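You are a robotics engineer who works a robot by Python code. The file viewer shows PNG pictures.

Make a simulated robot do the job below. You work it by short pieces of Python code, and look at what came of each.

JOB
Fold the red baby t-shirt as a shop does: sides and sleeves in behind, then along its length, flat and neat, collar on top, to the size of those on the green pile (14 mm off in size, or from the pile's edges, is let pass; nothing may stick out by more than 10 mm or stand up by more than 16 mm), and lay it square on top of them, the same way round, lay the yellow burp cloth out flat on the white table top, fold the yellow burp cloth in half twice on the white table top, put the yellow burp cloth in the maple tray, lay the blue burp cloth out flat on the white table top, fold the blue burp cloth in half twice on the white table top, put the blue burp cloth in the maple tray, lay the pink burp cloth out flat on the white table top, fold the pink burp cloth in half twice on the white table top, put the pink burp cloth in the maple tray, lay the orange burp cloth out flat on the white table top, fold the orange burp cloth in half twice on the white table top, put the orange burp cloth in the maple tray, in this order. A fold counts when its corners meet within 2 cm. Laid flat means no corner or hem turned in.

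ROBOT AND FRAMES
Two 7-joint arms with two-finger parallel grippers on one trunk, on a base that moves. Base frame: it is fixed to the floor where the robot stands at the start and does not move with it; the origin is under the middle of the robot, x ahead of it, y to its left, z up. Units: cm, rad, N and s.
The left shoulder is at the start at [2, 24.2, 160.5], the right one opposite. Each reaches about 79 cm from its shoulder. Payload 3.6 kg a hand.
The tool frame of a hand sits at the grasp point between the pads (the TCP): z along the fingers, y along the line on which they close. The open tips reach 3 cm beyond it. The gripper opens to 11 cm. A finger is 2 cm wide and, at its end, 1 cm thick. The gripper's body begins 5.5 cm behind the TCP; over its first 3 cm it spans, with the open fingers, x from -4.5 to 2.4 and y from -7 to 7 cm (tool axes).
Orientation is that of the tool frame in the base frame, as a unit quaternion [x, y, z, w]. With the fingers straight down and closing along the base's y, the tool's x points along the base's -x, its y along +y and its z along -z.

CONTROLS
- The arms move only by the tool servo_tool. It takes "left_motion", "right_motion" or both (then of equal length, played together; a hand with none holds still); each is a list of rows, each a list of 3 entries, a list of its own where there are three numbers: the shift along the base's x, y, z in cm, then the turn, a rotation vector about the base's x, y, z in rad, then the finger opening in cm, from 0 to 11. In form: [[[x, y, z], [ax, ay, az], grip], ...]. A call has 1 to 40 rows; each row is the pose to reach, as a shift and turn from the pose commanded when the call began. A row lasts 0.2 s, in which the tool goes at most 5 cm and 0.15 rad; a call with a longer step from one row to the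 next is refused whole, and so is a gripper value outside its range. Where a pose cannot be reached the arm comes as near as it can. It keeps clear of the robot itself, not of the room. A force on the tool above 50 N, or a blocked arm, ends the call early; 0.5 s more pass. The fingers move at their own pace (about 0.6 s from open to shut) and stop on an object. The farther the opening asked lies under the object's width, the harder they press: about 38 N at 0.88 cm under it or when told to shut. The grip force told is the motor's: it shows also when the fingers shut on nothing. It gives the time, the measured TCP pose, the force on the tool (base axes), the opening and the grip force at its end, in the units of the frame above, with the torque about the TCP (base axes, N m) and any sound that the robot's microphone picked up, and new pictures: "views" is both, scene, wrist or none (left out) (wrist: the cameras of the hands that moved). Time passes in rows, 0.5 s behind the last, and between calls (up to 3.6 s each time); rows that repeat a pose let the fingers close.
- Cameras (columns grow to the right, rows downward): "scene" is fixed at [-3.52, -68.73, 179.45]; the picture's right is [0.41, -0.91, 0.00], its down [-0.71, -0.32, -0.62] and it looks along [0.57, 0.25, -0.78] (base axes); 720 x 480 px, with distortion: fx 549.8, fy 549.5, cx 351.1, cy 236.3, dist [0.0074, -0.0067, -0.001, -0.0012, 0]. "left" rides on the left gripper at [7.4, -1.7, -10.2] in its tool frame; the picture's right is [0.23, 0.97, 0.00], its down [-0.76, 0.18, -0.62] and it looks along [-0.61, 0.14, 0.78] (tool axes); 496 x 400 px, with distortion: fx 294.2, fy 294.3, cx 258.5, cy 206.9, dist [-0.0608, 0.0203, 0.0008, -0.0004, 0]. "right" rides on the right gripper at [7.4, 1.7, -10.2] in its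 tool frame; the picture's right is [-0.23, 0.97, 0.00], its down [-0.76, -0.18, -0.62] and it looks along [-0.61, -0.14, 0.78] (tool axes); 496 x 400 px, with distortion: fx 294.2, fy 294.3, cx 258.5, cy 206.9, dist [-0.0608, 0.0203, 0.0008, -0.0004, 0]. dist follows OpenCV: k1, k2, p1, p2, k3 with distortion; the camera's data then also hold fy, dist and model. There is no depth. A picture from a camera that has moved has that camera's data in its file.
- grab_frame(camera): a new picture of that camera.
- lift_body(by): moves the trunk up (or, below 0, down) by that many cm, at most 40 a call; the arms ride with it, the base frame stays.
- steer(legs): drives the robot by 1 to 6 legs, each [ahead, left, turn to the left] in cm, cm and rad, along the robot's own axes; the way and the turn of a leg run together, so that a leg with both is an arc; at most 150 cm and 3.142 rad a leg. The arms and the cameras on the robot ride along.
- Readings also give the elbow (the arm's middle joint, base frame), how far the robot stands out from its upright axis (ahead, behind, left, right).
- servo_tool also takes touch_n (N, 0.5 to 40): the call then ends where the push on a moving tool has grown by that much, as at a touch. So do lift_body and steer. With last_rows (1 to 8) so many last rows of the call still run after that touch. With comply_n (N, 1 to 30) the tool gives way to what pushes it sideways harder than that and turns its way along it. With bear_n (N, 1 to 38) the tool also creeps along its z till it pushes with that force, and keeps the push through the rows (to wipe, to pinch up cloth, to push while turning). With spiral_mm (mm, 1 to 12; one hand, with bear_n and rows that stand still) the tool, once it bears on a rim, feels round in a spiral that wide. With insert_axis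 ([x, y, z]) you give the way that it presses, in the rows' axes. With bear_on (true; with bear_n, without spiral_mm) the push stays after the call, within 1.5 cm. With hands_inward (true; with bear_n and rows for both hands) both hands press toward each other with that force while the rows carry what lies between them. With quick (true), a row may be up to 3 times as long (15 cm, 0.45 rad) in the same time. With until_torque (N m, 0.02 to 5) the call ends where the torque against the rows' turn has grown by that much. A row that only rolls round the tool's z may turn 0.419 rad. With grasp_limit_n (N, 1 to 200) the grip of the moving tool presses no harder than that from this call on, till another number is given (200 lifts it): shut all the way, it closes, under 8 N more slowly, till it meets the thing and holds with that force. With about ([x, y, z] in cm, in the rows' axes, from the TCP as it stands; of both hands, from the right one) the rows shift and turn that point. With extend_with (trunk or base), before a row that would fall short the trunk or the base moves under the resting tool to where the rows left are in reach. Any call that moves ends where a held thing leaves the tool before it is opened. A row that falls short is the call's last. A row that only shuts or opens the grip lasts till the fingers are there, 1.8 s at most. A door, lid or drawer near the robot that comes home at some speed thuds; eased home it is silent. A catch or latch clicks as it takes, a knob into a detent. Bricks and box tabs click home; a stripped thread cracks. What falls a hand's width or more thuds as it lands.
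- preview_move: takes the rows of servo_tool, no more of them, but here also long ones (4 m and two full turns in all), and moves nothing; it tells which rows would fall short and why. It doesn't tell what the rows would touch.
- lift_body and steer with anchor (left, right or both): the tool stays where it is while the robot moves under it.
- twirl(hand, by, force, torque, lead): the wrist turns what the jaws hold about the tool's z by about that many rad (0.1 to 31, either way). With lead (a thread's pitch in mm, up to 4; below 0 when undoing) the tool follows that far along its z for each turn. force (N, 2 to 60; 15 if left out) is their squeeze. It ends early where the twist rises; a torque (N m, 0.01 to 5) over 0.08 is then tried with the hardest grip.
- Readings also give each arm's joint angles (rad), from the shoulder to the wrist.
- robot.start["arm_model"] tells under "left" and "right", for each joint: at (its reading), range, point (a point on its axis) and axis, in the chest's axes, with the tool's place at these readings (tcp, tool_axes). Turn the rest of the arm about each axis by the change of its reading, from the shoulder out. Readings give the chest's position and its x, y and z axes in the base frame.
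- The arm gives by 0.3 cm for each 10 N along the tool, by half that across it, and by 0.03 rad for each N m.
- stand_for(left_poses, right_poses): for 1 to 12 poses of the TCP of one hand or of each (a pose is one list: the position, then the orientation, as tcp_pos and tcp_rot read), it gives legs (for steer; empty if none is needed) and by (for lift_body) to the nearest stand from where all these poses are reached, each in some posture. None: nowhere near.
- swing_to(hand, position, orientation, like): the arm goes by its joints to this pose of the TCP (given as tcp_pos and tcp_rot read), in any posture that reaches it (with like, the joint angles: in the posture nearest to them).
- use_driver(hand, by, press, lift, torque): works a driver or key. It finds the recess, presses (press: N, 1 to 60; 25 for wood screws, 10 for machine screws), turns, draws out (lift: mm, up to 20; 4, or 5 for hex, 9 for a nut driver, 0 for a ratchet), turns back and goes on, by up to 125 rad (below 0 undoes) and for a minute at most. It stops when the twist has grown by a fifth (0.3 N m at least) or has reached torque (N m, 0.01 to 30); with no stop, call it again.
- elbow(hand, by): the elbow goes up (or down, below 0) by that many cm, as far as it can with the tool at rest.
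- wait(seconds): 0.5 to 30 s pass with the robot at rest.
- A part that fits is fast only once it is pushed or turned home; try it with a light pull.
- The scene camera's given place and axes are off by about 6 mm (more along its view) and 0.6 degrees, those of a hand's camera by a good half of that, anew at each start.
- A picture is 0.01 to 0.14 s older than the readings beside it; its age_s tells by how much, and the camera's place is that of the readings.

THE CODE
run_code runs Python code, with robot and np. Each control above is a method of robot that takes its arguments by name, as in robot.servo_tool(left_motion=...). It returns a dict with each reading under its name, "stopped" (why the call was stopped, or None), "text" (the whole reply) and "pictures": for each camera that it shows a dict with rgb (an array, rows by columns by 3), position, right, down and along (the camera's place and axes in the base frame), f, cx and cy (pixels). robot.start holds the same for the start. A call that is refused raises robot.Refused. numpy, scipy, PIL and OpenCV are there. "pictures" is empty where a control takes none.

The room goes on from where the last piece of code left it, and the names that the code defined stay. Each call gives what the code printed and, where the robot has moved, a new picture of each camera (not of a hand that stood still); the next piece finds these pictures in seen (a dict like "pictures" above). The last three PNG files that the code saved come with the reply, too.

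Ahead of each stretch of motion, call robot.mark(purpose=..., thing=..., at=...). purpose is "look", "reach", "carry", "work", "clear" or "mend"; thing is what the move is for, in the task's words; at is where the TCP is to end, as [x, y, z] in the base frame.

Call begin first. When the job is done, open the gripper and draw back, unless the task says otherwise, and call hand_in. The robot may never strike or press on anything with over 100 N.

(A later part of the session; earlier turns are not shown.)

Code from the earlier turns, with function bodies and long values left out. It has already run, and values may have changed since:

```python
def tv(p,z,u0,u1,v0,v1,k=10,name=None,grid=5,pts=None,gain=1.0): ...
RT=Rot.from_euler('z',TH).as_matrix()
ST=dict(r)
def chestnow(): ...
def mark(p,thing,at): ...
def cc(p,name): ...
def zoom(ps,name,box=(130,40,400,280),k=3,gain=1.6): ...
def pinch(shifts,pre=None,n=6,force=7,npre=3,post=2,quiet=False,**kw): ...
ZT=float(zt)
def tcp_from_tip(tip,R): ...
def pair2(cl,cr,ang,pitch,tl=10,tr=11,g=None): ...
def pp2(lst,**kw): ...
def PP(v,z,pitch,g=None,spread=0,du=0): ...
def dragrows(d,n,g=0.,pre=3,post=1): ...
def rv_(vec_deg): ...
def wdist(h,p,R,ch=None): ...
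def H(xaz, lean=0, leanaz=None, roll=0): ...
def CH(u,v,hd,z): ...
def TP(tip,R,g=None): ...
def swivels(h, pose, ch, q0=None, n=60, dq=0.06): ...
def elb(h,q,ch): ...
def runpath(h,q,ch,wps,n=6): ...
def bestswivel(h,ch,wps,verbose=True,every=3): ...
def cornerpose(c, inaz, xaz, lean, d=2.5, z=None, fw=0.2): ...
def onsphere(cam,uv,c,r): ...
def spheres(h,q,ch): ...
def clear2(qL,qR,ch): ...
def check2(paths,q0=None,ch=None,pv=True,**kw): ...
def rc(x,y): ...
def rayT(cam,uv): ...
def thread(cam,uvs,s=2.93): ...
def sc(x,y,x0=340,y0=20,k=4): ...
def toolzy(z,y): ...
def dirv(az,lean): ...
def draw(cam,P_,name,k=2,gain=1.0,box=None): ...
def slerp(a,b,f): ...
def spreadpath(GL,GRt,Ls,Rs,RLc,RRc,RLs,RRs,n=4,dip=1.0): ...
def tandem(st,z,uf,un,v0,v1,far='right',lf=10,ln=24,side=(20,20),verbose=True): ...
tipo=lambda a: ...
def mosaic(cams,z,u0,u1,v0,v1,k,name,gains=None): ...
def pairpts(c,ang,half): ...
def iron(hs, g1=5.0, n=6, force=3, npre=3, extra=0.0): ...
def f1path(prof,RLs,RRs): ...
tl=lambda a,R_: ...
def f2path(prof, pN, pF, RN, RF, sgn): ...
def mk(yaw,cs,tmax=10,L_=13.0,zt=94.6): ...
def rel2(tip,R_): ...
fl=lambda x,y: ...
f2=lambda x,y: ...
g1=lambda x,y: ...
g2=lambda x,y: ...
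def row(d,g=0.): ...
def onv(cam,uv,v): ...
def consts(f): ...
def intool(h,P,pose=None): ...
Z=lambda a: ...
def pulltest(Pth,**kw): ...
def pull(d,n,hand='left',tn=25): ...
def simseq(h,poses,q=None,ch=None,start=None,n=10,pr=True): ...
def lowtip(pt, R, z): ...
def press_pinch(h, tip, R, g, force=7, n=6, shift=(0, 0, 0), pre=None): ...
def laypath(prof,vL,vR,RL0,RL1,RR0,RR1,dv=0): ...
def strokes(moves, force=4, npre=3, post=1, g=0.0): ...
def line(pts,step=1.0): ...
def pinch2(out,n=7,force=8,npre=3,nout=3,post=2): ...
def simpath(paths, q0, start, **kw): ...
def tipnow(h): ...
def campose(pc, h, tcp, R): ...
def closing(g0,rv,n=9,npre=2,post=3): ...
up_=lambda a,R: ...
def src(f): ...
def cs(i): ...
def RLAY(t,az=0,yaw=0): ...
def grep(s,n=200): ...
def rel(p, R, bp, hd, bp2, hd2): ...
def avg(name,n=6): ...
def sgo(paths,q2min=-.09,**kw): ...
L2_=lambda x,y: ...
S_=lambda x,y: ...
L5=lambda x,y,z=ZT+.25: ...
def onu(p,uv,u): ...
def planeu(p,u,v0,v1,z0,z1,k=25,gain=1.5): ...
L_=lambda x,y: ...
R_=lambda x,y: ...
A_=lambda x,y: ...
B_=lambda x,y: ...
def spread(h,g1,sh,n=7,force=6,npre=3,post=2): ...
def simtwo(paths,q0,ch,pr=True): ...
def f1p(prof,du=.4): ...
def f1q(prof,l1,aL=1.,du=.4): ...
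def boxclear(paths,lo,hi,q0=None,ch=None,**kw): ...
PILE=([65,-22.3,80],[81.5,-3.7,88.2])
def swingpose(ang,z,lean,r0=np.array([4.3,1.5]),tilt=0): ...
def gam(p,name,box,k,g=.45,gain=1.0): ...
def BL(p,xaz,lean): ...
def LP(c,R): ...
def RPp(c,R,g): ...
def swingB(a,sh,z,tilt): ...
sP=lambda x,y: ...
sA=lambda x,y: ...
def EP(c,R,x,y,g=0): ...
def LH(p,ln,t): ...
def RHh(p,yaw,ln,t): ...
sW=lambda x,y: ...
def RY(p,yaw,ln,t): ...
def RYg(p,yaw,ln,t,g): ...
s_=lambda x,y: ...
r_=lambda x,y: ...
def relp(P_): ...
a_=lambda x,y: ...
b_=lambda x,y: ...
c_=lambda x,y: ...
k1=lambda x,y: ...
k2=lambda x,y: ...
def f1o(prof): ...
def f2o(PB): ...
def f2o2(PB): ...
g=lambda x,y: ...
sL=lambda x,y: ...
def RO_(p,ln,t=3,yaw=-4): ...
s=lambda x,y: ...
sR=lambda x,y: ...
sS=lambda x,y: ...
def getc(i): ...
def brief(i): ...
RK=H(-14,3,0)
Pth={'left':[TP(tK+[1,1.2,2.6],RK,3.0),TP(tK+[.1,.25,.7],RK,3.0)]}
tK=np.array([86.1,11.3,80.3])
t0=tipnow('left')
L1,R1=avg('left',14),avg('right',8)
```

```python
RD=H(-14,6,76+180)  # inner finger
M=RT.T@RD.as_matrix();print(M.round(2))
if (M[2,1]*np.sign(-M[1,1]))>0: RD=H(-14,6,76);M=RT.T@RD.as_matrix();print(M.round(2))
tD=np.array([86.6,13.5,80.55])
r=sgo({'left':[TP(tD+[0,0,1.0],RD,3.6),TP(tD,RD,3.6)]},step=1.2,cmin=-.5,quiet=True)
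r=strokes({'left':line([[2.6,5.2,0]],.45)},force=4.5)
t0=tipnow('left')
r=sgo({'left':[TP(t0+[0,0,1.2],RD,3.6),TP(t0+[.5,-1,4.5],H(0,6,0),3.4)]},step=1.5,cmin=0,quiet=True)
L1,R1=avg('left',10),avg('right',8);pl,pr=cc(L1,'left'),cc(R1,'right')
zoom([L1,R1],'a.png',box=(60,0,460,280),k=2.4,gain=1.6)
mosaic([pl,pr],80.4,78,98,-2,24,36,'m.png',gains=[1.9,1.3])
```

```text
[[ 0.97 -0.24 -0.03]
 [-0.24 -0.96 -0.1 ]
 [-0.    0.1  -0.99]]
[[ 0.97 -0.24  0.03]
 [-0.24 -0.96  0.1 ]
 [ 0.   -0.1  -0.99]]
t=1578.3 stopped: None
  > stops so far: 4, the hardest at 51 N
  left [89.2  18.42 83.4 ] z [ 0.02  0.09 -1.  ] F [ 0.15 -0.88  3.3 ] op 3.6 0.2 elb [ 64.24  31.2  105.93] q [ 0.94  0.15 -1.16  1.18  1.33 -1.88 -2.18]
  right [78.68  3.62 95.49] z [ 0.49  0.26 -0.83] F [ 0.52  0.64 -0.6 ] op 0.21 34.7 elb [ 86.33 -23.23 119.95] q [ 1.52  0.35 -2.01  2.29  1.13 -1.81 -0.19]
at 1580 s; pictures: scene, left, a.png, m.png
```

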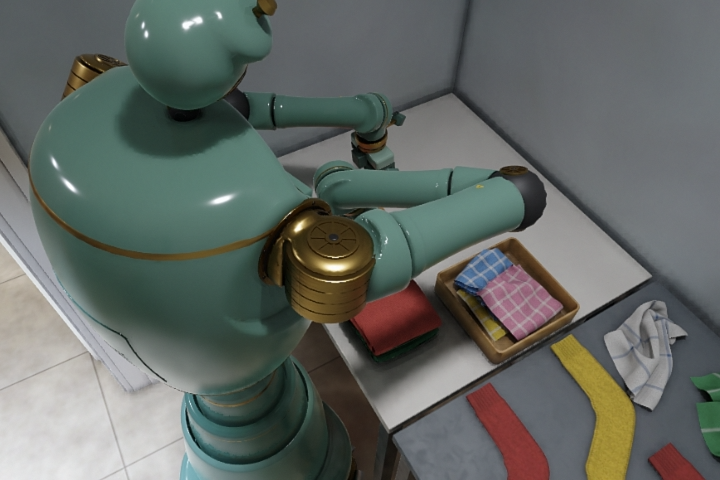

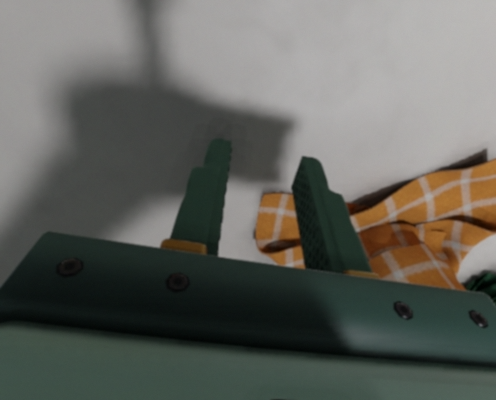

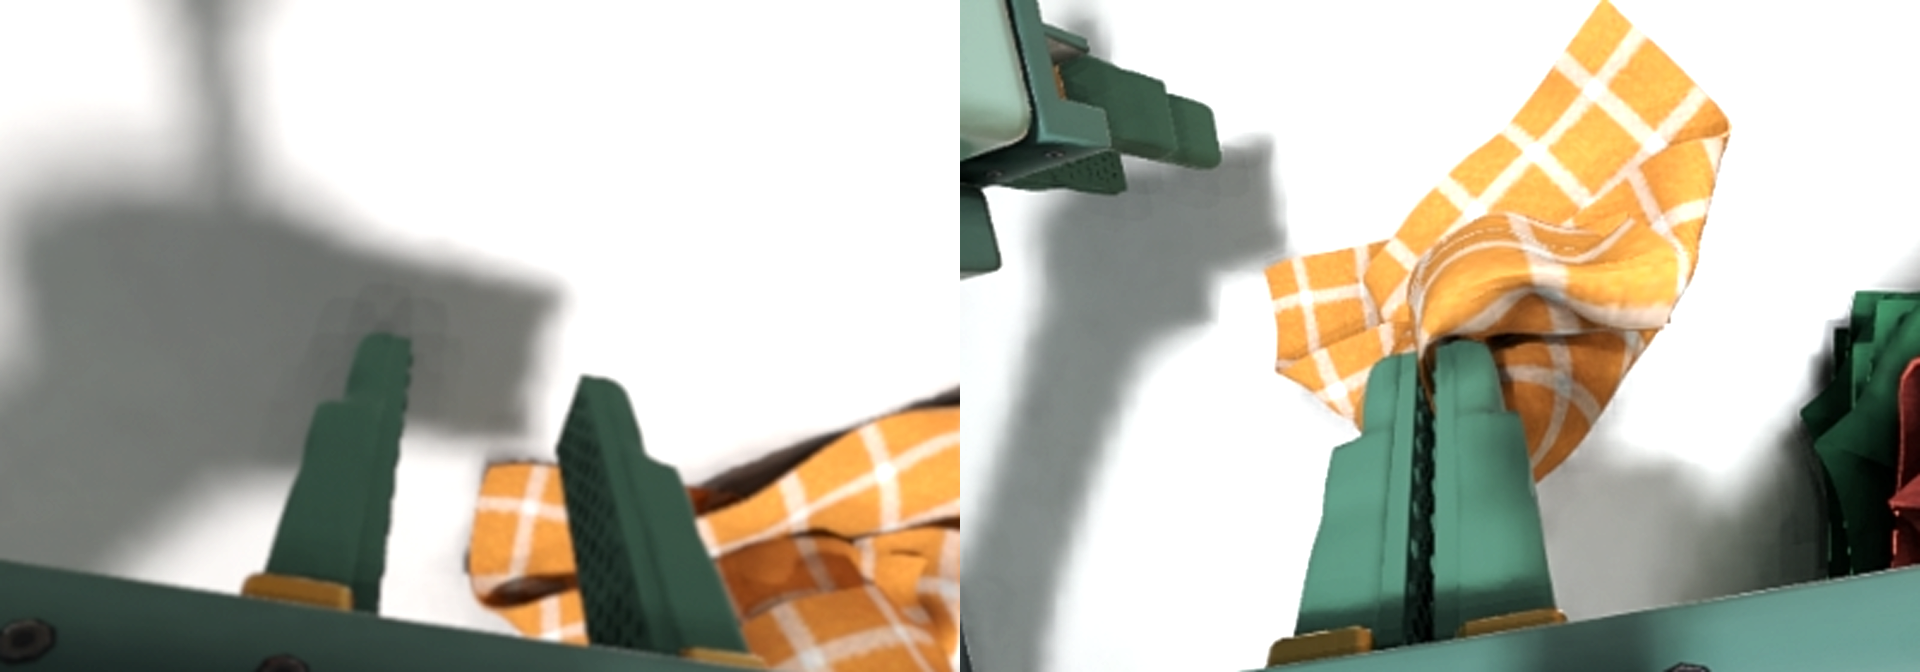

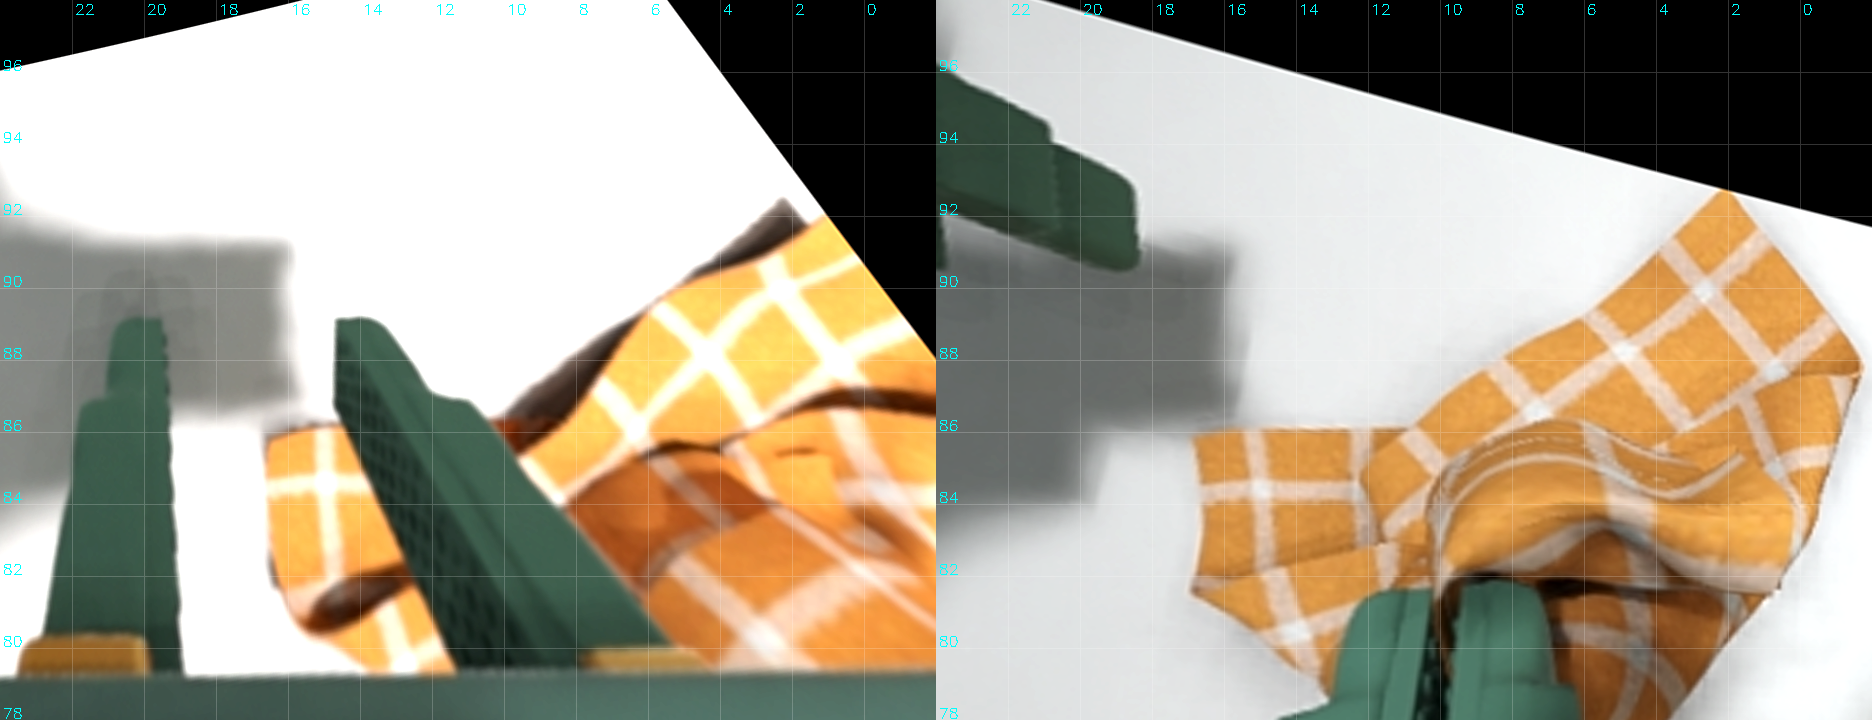

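```python
RK=H(1,3,0);tK=np.array([84.75,14.5,80.3])
Pth={'left':[TP(tK+[.6,.6,2.0],RK,3.1),TP(tK+[0,0,.1],RK,3.1)]}
check2(Pth,step=1.6,pv=False)
r=sgo(Pth,step=1.6,cmin=-.5,quiet=True)
L2=avg('left',4)
r=pinch({'left':[0,0,0]},force=8,n=8)
t0=tipnow('left')
r=sgo({'left':[TP(t0+[0,0,.8],RK,0),TP(t0+[1.2,1.5,3.0],RK,0)]},step=[.4,1.2],cmin=-.5)
L1=avg('left',8);zoom([L2,L1],'a.png',box=(170,70,400,260),k=4,gain=2.2)
```

```text
left q_end [ 0.83  0.22 -1.16  1.45  1.33 -1.91 -1.77] elb [ 61.   32.5 103.5] | arm max v 39.5, elbow min z 103.5, q2min 0.22 q4min 1.39 q6 -1.96..-1.91 err 0.0
  clearance 2.0 (19, 23) row 5
t=1586.6 stopped: None
  > stops so far: 4, the hardest at 51 N
  left [84.5  14.7  83.11] z [ 0.06 -0.01 -1.  ] F [-0.16 -0.62  7.4 ] op 0.2 38.0 elb [ 60.54  32.84 103.63] q [ 0.83  0.23 -1.16  1.45  1.33 -1.89 -1.78]
  right [78.65  3.61 95.51] z [ 0.49  0.26 -0.83] F [-0.56  0.08  0.5 ] op 0.21 35.0 elb [ 86.33 -23.23 119.95] q [ 1.52  0.35 -2.01  2.29  1.13 -1.81 -0.19]
t=1588.5 stopped: None
  > stops so far: 4, the hardest at 51 N
  left [85.58 16.19 85.96] z [ 0.05  0.01 -1.  ] F [ 0.58  0.56 -0.7 ] op 0.2 38.0 elb [ 61.33  33.68 104.78] q [ 0.88  0.25 -1.14  1.48  1.41 -1.97 -1.74]
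  right [78.69  3.62 95.49] z [ 0.49  0.26 -0.83] F [-0.8   0.41  0.1 ] op 0.21 35.4 elb [ 86.33 -23.23 119.95] q [ 1.52  0.35 -2.01  2.29  1.13 -1.81 -0.19]
at 1588 s; pictures: scene, left, a.png
```

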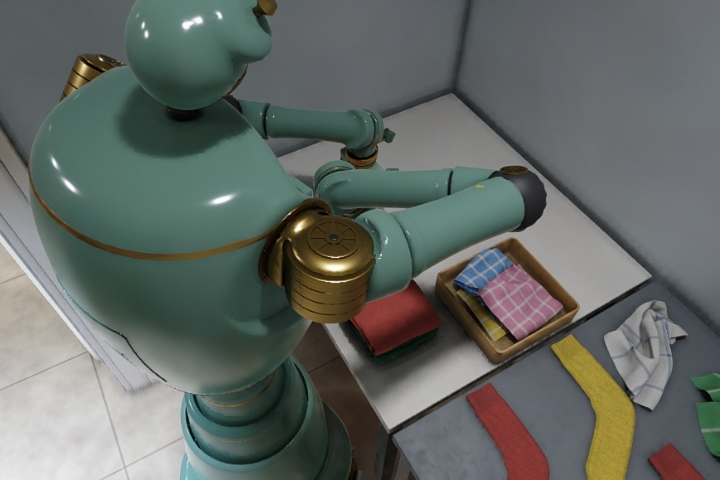

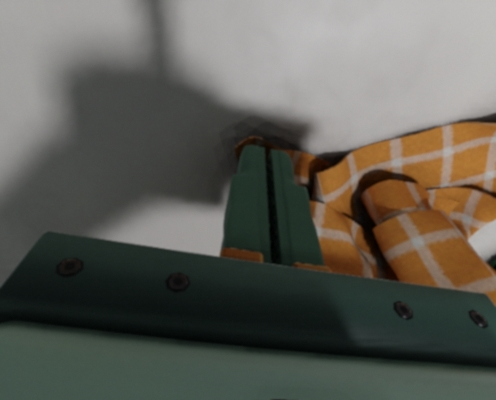

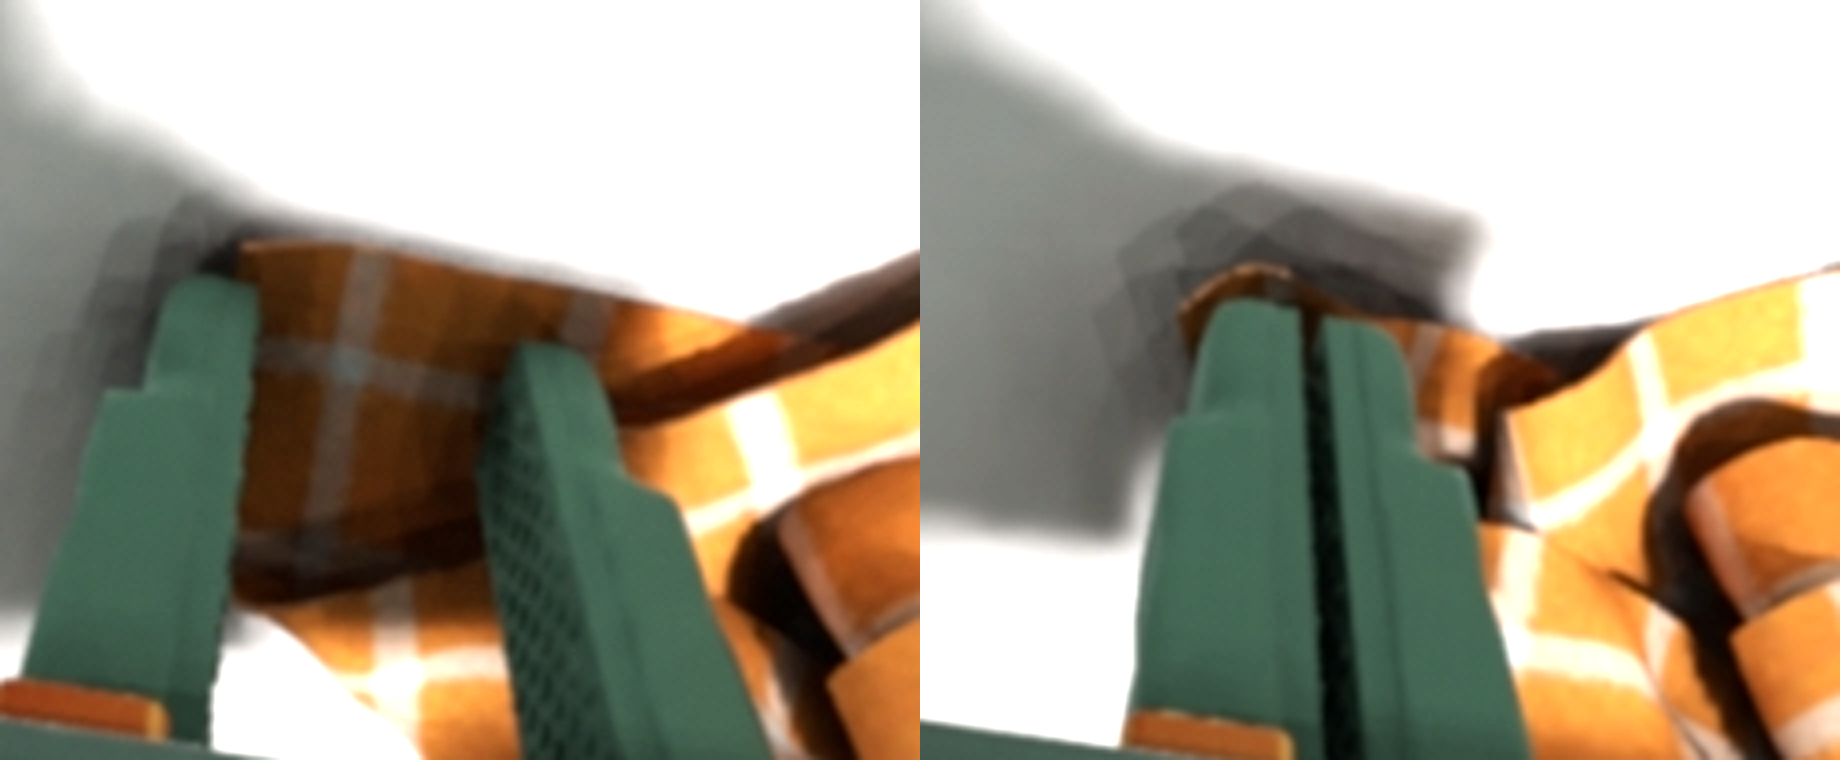

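```python
RP2=H(-90,-6);tP2=np.array([92.0,2.2,80.5])
Pth={'right':[TP([78.5,3.8,89],H(0,26,25),0),TP([76.8,3.5,85],H(-4,16,25),0),TP([76.6,3.5,84.6],H(-6,14,25),3),TP([77,3,89],H(-20,12,30),3.6),TP([85,1.5,90],H(-55,10,50),3.6),TP(tP2+[.5,-.5,6],RP2,3.6)],
     'left':[TP([86.3,17,83.5],H(5,4,0),0)]+[TP([87,18.5,84],H(12,6,10),0)]*5}
q=check2(Pth,step=[2.2,2,1,2.5,3,3],astep=.15,pv=False);print(boxclear(Pth,*PILE))
```

```text
left q_end [ 0.89  0.29 -1.1   1.5   1.38 -1.95 -1.6 ] elb [ 61.3  35.  105.1] | arm max v 41.0, elbow min z 104.9, q2min 0.25 q4min 1.48 q6 -1.97..-1.95 err 0.0
  right q_end [ 1.4   0.48 -1.75  1.54  1.74 -1.38  0.23] elb [ 85.6 -27.2 117.5] | arm max v 10.1, elbow min z 115.8, q2min 0.31 q4min 1.54 q6 -1.80..-1.38 err 0.0
  clearance 3.6 (19, 23) row 0
{'right': (3.2, 3, 19), 'left': (13.5, 0, 19)}
at 1588 s; pictures: none, as the robot has not moved
```

```python
mark('mend','orange burp cloth',tcp_from_tip(tP2,RP2))
Pth['left']=[TP([86.1,16.6,83.2],H(4,5,20),0)]+[TP([86.6,17.2,83.4],H(12,8,40),0)]*5
r=sgo(Pth,step=[2.2,2,1,2.5,3,3],astep=.15,cmin=1)
S1,L1,R1=avg('scene',6),avg('left',10),avg('right',8);pl,pr=cc(L1,'left'),cc(R1,'right')
zoom([L1,R1],'a.png',box=(96,0,496,300),k=2.4,gain=1.6)
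mosaic([pl,pr],80.8,76,100,-6,20,36,'m.png',gains=[1.9,1.3])
```

```text
t=1592.4 stopped: None
  > stops so far: 4, the hardest at 51 N
  left [86.34 16.83 86.25] z [ 0.11  0.09 -0.99] F [0.46 0.22 0.5 ] op 0.2 37.7 elb [ 61.91  33.47 104.77] q [ 0.89  0.24 -1.16  1.49  1.33 -2.   -1.51]
  right [92.53  1.56 89.51] z [-0.01  0.11 -0.99] F [ 0.28 -0.04  0.7 ] op 3.56 0.1 elb [ 85.46 -27.   117.38] q [ 1.4   0.47 -1.74  1.54  1.75 -1.39  0.23]
at 1592 s; pictures: scene, right, left, a.png, m.png
```

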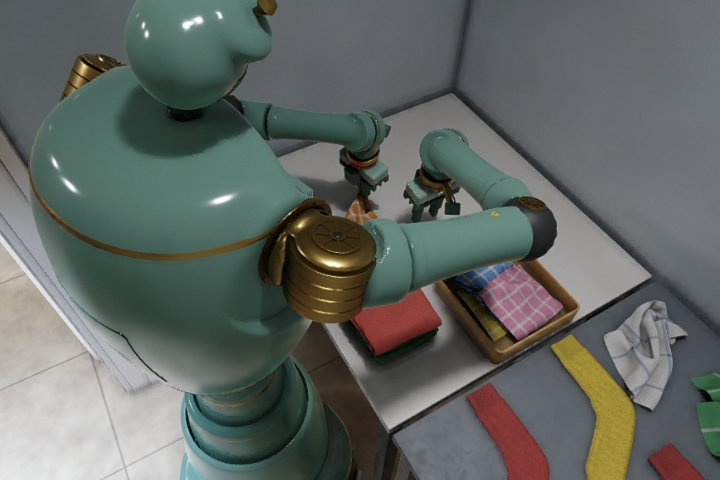

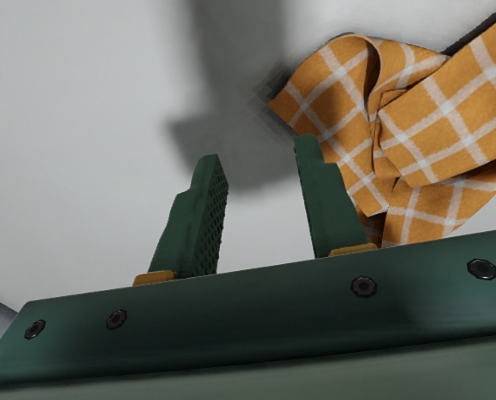

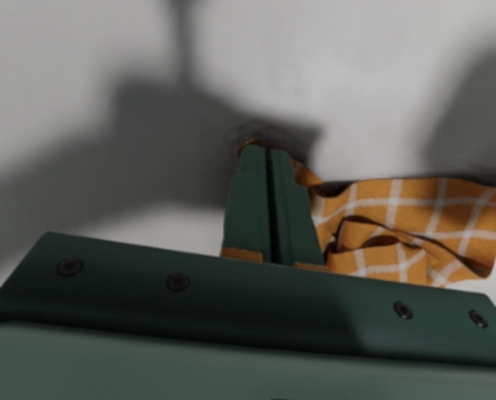

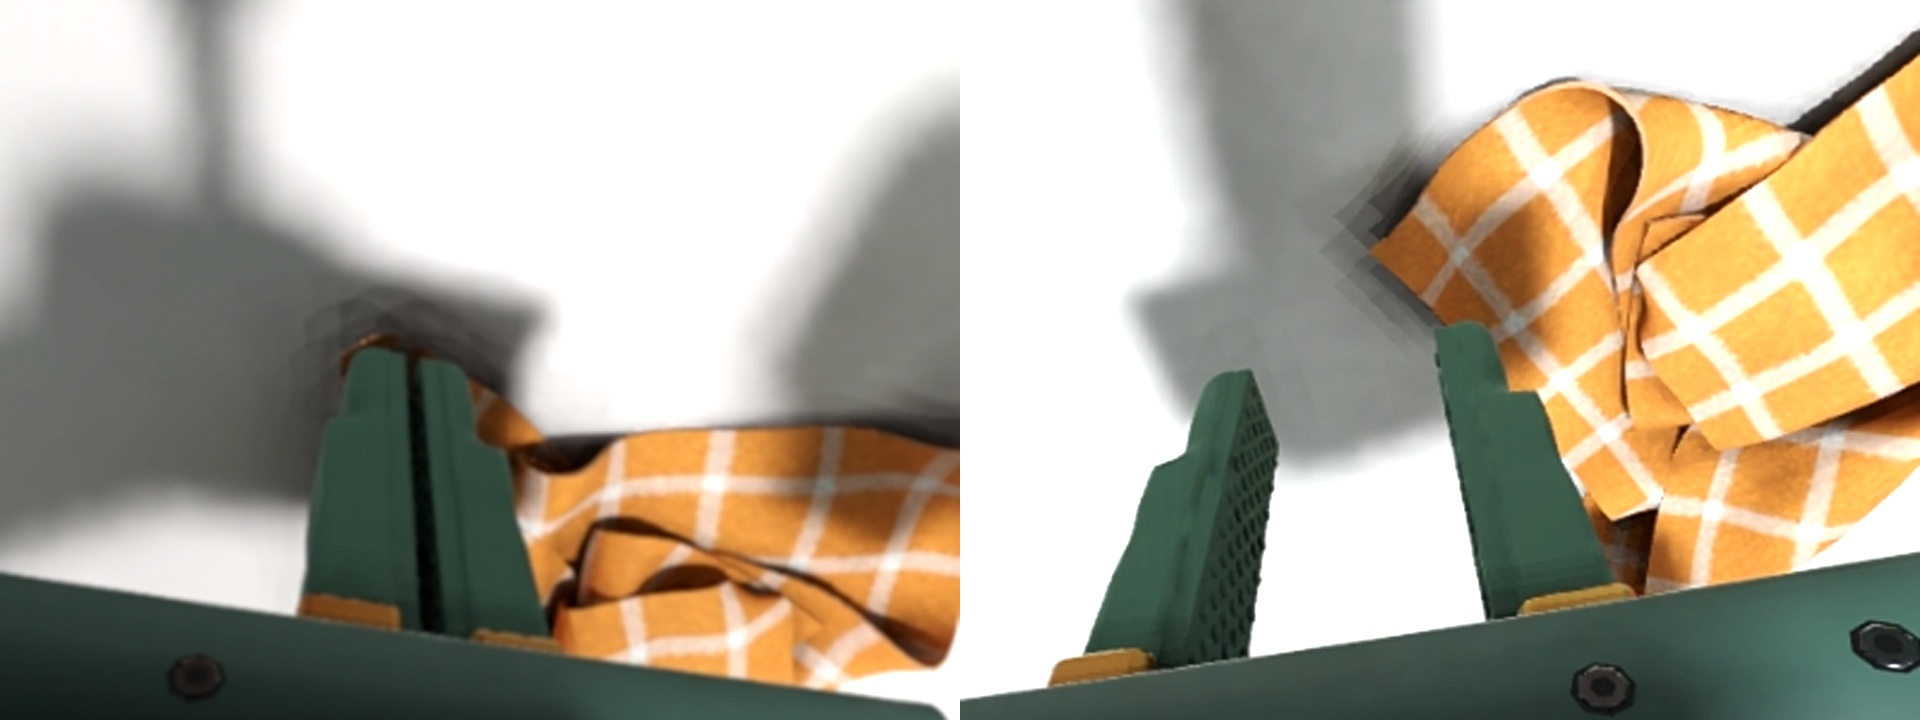

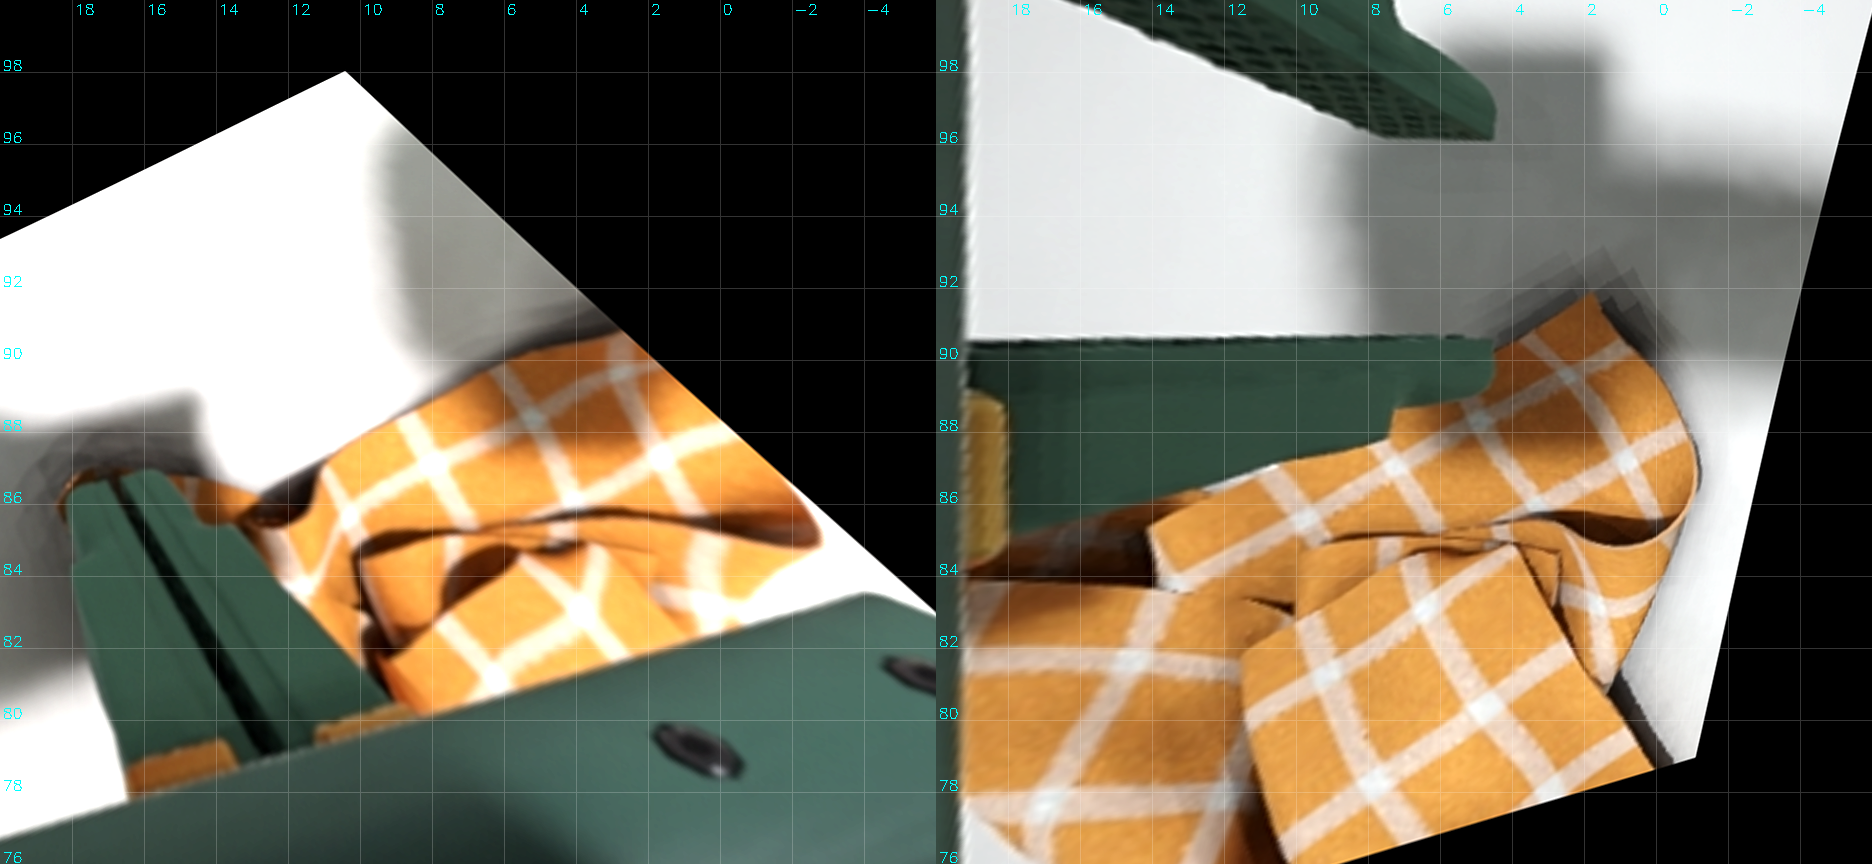

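```python
RP2=tl(-16,H(-92,-4));tP2=np.array([91.15,2.1,ZT+1.0])
Pth={'right':[TP(tP2+[.8,0,2],RP2,3.6),TP(tP2,RP2,3.6)]}
q=check2(Pth,step=1.8,pv=False)
r=sgo(Pth,step=1.8,cmin=1)
R1=avg('right',8);gam(R1,'a.png',(170,70,390,240),5.5,g=.6)
```

```text
right q_end [ 1.27  0.32 -1.71  1.13  2.05 -1.47 -0.03] elb [ 84.3 -22.7 113.6] | arm max v 6.3, elbow min z 113.6, q2min 0.32 q4min 1.13 q6 -1.50..-1.39 err 0.0
  clearance 2.9 (20, 19) row 5
t=1594.0 stopped: None
  > stops so far: 4, the hardest at 51 N
  left [86.35 16.82 86.25] z [ 0.11  0.09 -0.99] F [-0.5  0.   0.2] op 0.2 37.9 elb [ 61.91  33.47 104.77] q [ 0.89  0.24 -1.16  1.49  1.33 -2.   -1.51]
  right [91.92  1.64 83.83] z [-0.27  0.07 -0.96] F [-0.54  0.22 -0.3 ] op 3.56 0.0 elb [ 84.29 -23.05 113.47] q [ 1.26  0.33 -1.7   1.14  2.04 -1.48 -0.02]
at 1594 s; pictures: scene, right, a.png
```

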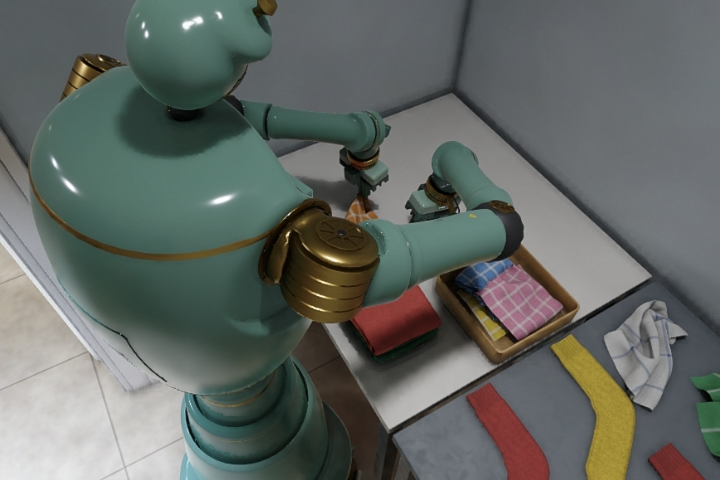

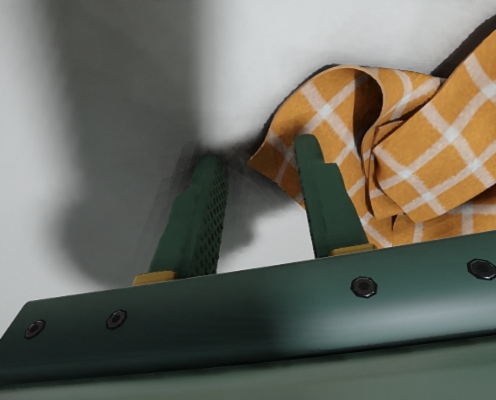

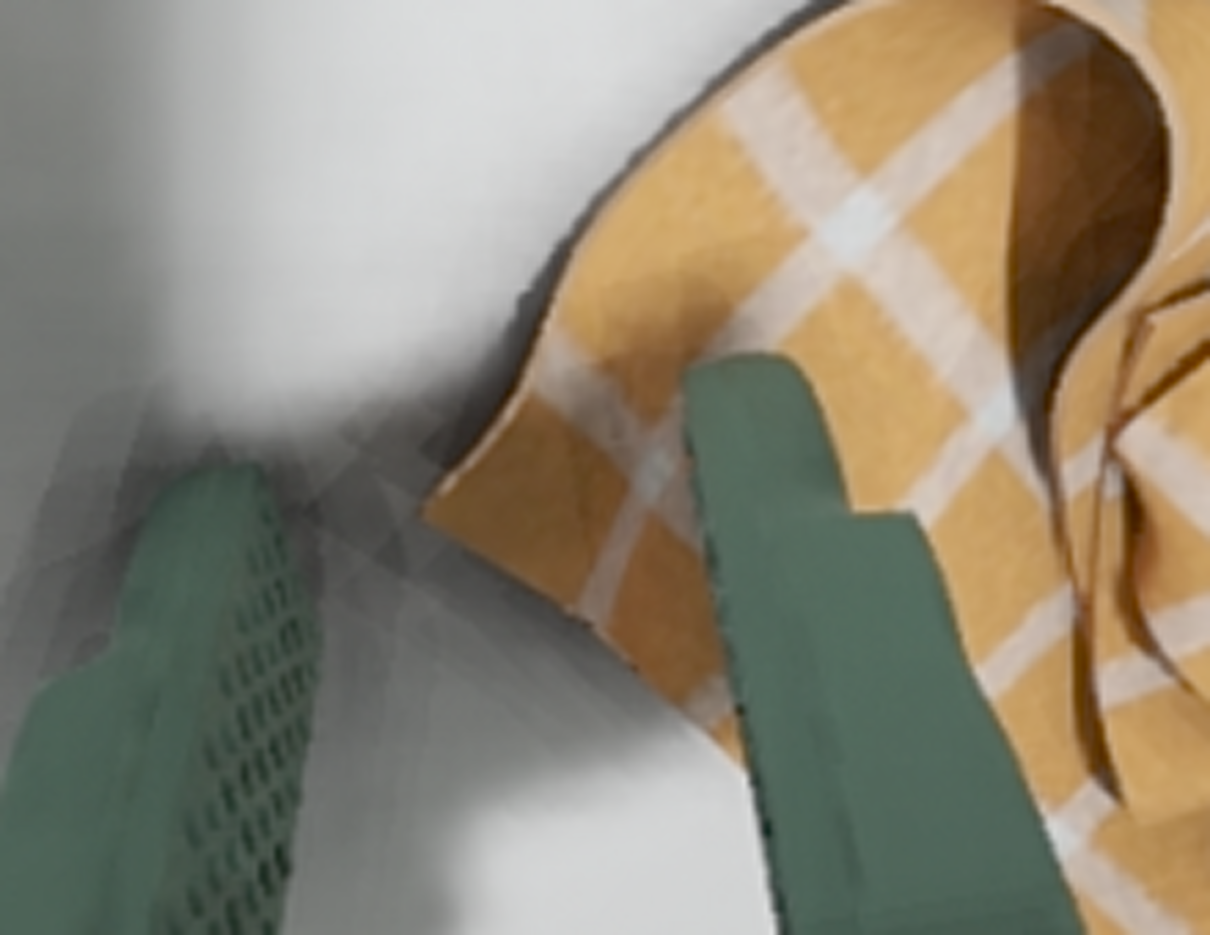

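```python
Pth={'right':[TP([91.15-1.8*f,2.1,ZT+1.0-.52*f],RP2,3.6*(1-f)) for f in (.2,.4,.6,.8,1,1,1)]}
r=sgo(Pth,step=1.0,cmin=1,hold=2)
R2=avg('right',3)
r=sgo({'right':[TP([89.3,2.1,81.4],RP2,0),TP([89.6,1.8,84],tl(-8,H(-92,-10)),0)]},step=[.5,1.2],cmin=1)
R1=avg('right',8);zoom([R2,R1],'a.png',box=(170,50,420,260),k=3.8,gain=1.5)
```

```text
t=1596.5 stopped: None
  > stops so far: 4, the hardest at 51 N
  left [86.33 16.82 86.25] z [ 0.11  0.09 -0.99] F [ 0.64 -0.02  0.1 ] op 0.2 38.1 elb [ 61.91  33.47 104.77] q [ 0.89  0.24 -1.16  1.49  1.33 -2.   -1.52]
  right [90.26  2.15 83.54] z [-0.27  0.07 -0.96] F [ 0.36 -0.48  2.5 ] op 0.22 30.3 elb [ 84.49 -23.63 113.43] q [ 1.25  0.34 -1.71  1.21  2.01 -1.46  0.03]
t=1598.2 stopped: None
  > stops so far: 4, the hardest at 51 N
  left [86.34 16.85 86.24] z [ 0.11  0.09 -0.99] F [-0.64 -0.48  0.1 ] op 0.2 38.1 elb [ 61.8   33.63 105.01] q [ 0.89  0.24 -1.16  1.49  1.33 -2.   -1.52]
  right [89.83  1.23 86.89] z [-0.13  0.17 -0.98] F [-0.08 -0.06  0.2 ] op 0.22 30.1 elb [ 84.75 -28.18 115.42] q [ 1.31  0.5  -1.73  1.52  1.81 -1.3   0.16]
at 1598 s; pictures: scene, right, a.png
```

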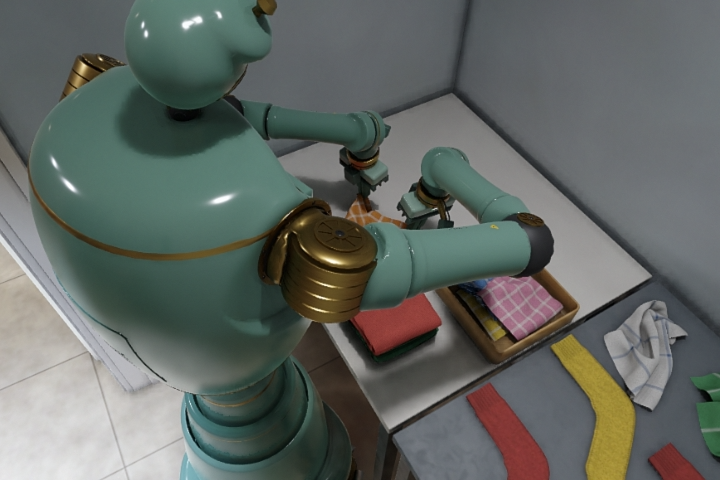

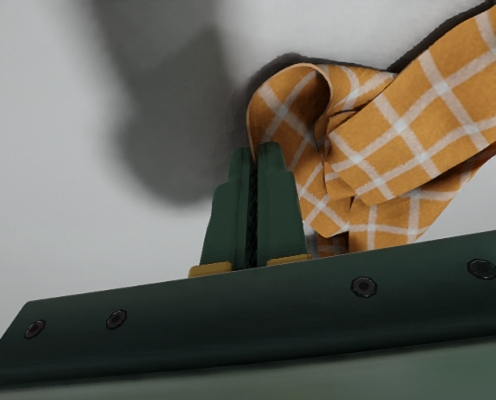

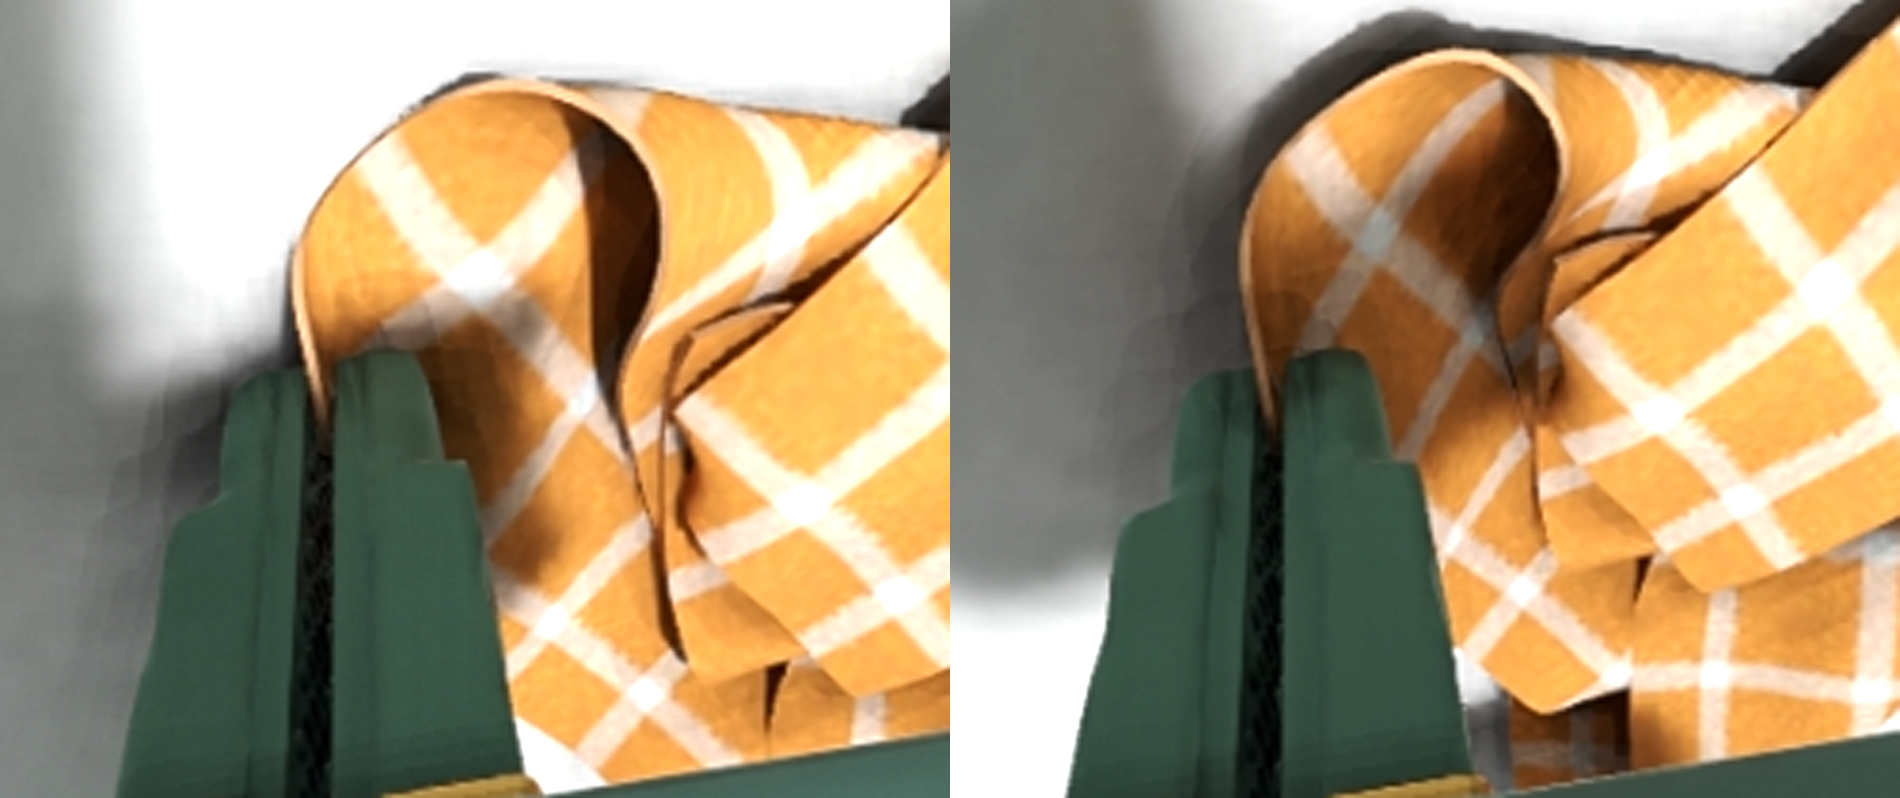

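```python
def LL(p,t,ln=20,yaw=90): return TP(p,tl(t,H(yaw,ln,90)),0)
def RR(p,t,ln=25,yaw=-90): return TP(p,tl(t,H(yaw,ln,90)),0)
up_={'left':[LL([89,19,88],8,10,35),LL([93,22,96],15,15,60),LL([98,24.5,104],26,20,80),LL([102,26,110],35,20,90)],
     'right':[RR([91,1.8,88],0,14),RR([94,2,96],10,20),RR([98,2.3,104],20,27),RR([102,2.6,110],27,30)]}
q=check2(up_,step=2.6,pv=False)
prof=[(101,107),(96,102.5),(90,96.5),(84,90.5),(79,85.5),(75.5,82.5),(74.5,81.3)]
dn={'left':[LL([u_-.3,26.2,z_],33-i*1.5,20) for i,(u_,z_) in enumerate(prof)],'right':[RR([u_+.3,2.6,z_],27-i*.8,28-i*2.6) for i,(u_,z_) in enumerate(prof)]}
o=simtwo(dn,q,chestnow())
print([boxclear({'right':[dn['right'][i]]},*PILE) for i in (5,6)])
```

```text
  left q_end [ 1.26  0.18 -0.92  1.44  1.15 -2.18 -0.2 ] elb [ 68.5  33.8 115.3] | arm max v 40.1, elbow min z 105.0, q2min 0.18 q4min 1.44 q6 -2.34..-2.01 err 0.0
  right q_end [ 1.63  0.78 -1.49  1.84  1.56 -1.2   0.07] elb [ 84.4 -35.9 125.2] | arm max v 4.8, elbow min z 115.7, q2min 0.51 q4min 1.54 q6 -1.29..-1.20 err 0.0
  clearance 3.9 (19, 19) row 0
   l [ 99.2  25.2 109.4] q [ 1.21  0.2  -0.94  1.48  1.15 -2.19 -0.19] elb [ 68.  34. 114.] maxv 40.4 marg 0.58 q4min 1.45 err 0.0
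   l [ 94.2  25.2 104.9] q [ 1.06  0.3  -0.96  1.7   1.18 -2.28 -0.06] elb [ 64.  36. 110.] maxv 42.3 marg 0.58 q4min 1.51 err 0.0
   l [88.3 25.2 98.9] q [ 0.89  0.41 -1.01  1.89  1.12 -2.29  0.03] elb [ 60.  38. 106.] maxv 44.4 marg 0.57 q4min 1.72 err 0.0
   l [82.4 25.2 93. ] q [ 0.74  0.51 -1.1   2.02  1.   -2.21  0.08] elb [ 55.  40. 104.] maxv 46.0 marg 0.49 q4min 1.91 err 0.0
   l [77.4 25.2 88. ] q [ 0.62  0.6  -1.18  2.07  0.85 -2.11  0.11] elb [ 51.  41. 103.] maxv 47.1 marg 0.44 q4min 2.03 err 0.0
   l [74.  25.2 85. ] q [ 0.55  0.64 -1.24  2.09  0.77 -2.05  0.14] elb [ 49.  42. 102.] maxv 47.7 marg 0.42 q4min 2.08 err 0.0
   l [73.1 25.2 83.9] q [ 0.54  0.65 -1.26  2.08  0.76 -2.03  0.14] elb [ 48.  42. 102.] maxv 47.7 marg 0.42 q4min 2.08 err 0.0
   r [100.1   1.2 109.4] q [ 1.59  0.77 -1.52  1.86  1.48 -1.2   0.14] elb [ 85. -36. 124.] maxv 4.1 marg 0.65 q4min 1.84 err 0.0
   r [ 95.1   1.3 104.9] q [ 1.53  0.76 -1.59  2.02  1.32 -1.26  0.37] elb [ 84. -36. 122.] maxv 4.2 marg 0.49 q4min 1.88 err 0.0
   r [89.1  1.4 99. ] q [ 1.4   0.72 -1.67  2.15  1.12 -1.37  0.63] elb [ 84. -34. 119.] maxv 4.2 marg 0.36 q4min 2.04 err 0.0
   r [83.1  1.6 93.1] q [ 1.25  0.63 -1.76  2.21  0.95 -1.51  0.85] elb [ 84. -32. 115.] maxv 4.3 marg 0.31 q4min 2.16 err 0.0
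   r [78.1  1.7 88.1] q [ 1.12  0.54 -1.83  2.19  0.84 -1.63  1.  ] elb [ 82. -30. 110.] maxv 4.3 marg 0.31 q4min 2.19 err 0.0
   r [74.7  1.8 85.2] q [ 1.03  0.46 -1.87  2.15  0.82 -1.73  1.1 ] elb [ 81. -28. 108.] maxv 4.6 marg 0.33 q4min 2.15 err 0.0
   r [73.7  2.  84. ] q [ 1.    0.42 -1.88  2.11  0.86 -1.78  1.13] elb [ 80. -27. 107.] maxv 5.1 marg 0.37 q4min 2.11 err 0.0
   clear [np.float64(14.4), np.float64(13.9), np.float64(13.5), np.float64(13.0), np.float64(12.5), np.float64(11.7), np.float64(10.9)]
[{'right': (1.3, 6, 20)}, {'right': (0.9, 6, 24)}]
at 1598 s; pictures: none, as the robot has not moved
```

```python
mark('mend','orange burp cloth',up_['left'][-1][0])
r=sgo(up_,step=2.4,cmin=1)
r=robot.wait(seconds=.5)
S1,L1,R1=avg('scene',4),avg('left',3),avg('right',3);zoom([S1],'c.png',box=(340,40,540,230),k=5,gain=1.8)
ch=chestnow()
for q_ in swivels('left',up_['left'][-1],ch,q0=np.array(ST['left_joint angles']))[::1]:
    sp=spheres('left',q_,ch)
    if -.3<q_[1]<.15 and sp[4,2]<118:
        Q=simseq('left',dn['left'],q=q_,ch=ch,pr=False)
        print(q_.round(2),sp[4,:3].round(1),[round(float((spheres('left',x,ch)[:,1]+spheres('left',x,ch)[:,3]).max()),1) for x in Q],[round(float(x[1]),2) for x in Q],min(x[5] for x in Q).round(2))
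```

```text
t=1601.7 stopped: None
  > stops so far: 4, the hardest at 51 N
  left [100.55  25.14 112.35] z [ 0.54  0.34 -0.77] F [-0.62  0.66 -0.4 ] op 0.2 37.9 elb [ 68.51  34.09 115.44] q [ 1.27  0.18 -0.92  1.43  1.15 -2.17 -0.21]
  right [100.89   0.97 112.13] z [ 0.4   0.5  -0.77] F [-1.22  0.47 -0.5 ] op 0.22 30.2 elb [ 84.3  -35.96 125.07] q [ 1.63  0.78 -1.49  1.84  1.56 -1.2   0.08]
[ 1.22  0.14 -0.85  1.44  1.09 -2.22 -0.24] [ 68.5  32.8 114.1] [39.3, 41.0, 42.9, 44.7, 46.0, 46.7, 46.7] [0.17, 0.25, 0.36, 0.48, 0.57, 0.62, 0.62] -2.32
[ 1.18  0.1  -0.78  1.44  1.04 -2.24 -0.28] [ 68.4  31.7 113.1] [38.1, 39.5, 41.3, 43.2, 44.8, 45.5, 45.6] [0.13, 0.2, 0.31, 0.43, 0.53, 0.59, 0.59] -2.35
[ 1.14  0.06 -0.71  1.44  0.97 -2.26 -0.33] [ 68.4  30.5 112.2] [36.9, 37.9, 39.5, 41.6, 43.4, 44.3, 44.3] [0.09, 0.15, 0.26, 0.38, 0.49, 0.55, 0.56] -2.37
[ 1.11  0.02 -0.64  1.44  0.9  -2.27 -0.38] [ 68.3  29.3 111.3] [35.6, 36.3, 37.8, 40.0, 41.9, 42.9, 43.0] [0.04, 0.1, 0.2, 0.33, 0.45, 0.51, 0.52] -2.38
[ 1.08 -0.02 -0.58  1.44  0.84 -2.28 -0.43] [ 68.2  28.  110.7] [34.4, 34.7, 36.1, 38.3, 40.4, 41.5, 41.6] [0.0, 0.05, 0.15, 0.28, 0.4, 0.47, 0.48] -2.38
[ 1.06 -0.06 -0.52  1.44  0.76 -2.27 -0.49] [ 68.1  26.8 110.1] [33.1, 33.2, 34.4, 36.6, 38.8, 40.0, 40.1] [-0.04, -0.0, 0.1, 0.23, 0.35, 0.43, 0.44] -2.37
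[ 1.03 -0.11 -0.46  1.44  0.69 -2.27 -0.55] [ 68.   25.5 109.6] [31.8, 31.7, 32.8, 34.9, 37.1, 38.4, 38.5] [-0.09, -0.05, 0.05, 0.18, 0.31, 0.38, 0.39] -2.35
[ 1.01 -0.15 -0.41  1.44  0.62 -2.25 -0.61] [ 68.   24.3 109.3] [31.5, 31.5, 31.5, 33.2, 35.4, 36.7, 36.8] [-0.13, -0.1, -0.0, 0.13, 0.25, 0.33, 0.34] -2.33
[ 1.   -0.19 -0.36  1.44  0.54 -2.23 -0.67] [ 67.9  23.1 109. ] [31.5, 31.5, 31.5, 31.5, 33.7, 34.9, 35.1] [-0.17, -0.14, -0.05, 0.08, 0.2, 0.27, 0.29] -2.3
[ 0.98 -0.23 -0.3   1.44  0.47 -2.21 -0.73] [ 67.8  21.9 108.9] [31.5, 31.5, 31.5, 31.5, 31.9, 33.2, 33.3] [-0.22, -0.19, -0.1, 0.02, 0.15, 0.22, 0.23] -2.27
[ 0.97 -0.27 -0.25  1.44  0.39 -2.19 -0.79] [ 67.7  20.7 108.8] [31.5, 31.5, 31.5, 31.5, 31.5, 31.5, 31.5] [-0.26, -0.23, -0.15, -0.03, 0.09, 0.16, 0.18] -2.24
at 1605 s; pictures: scene, right, left, c.png
```

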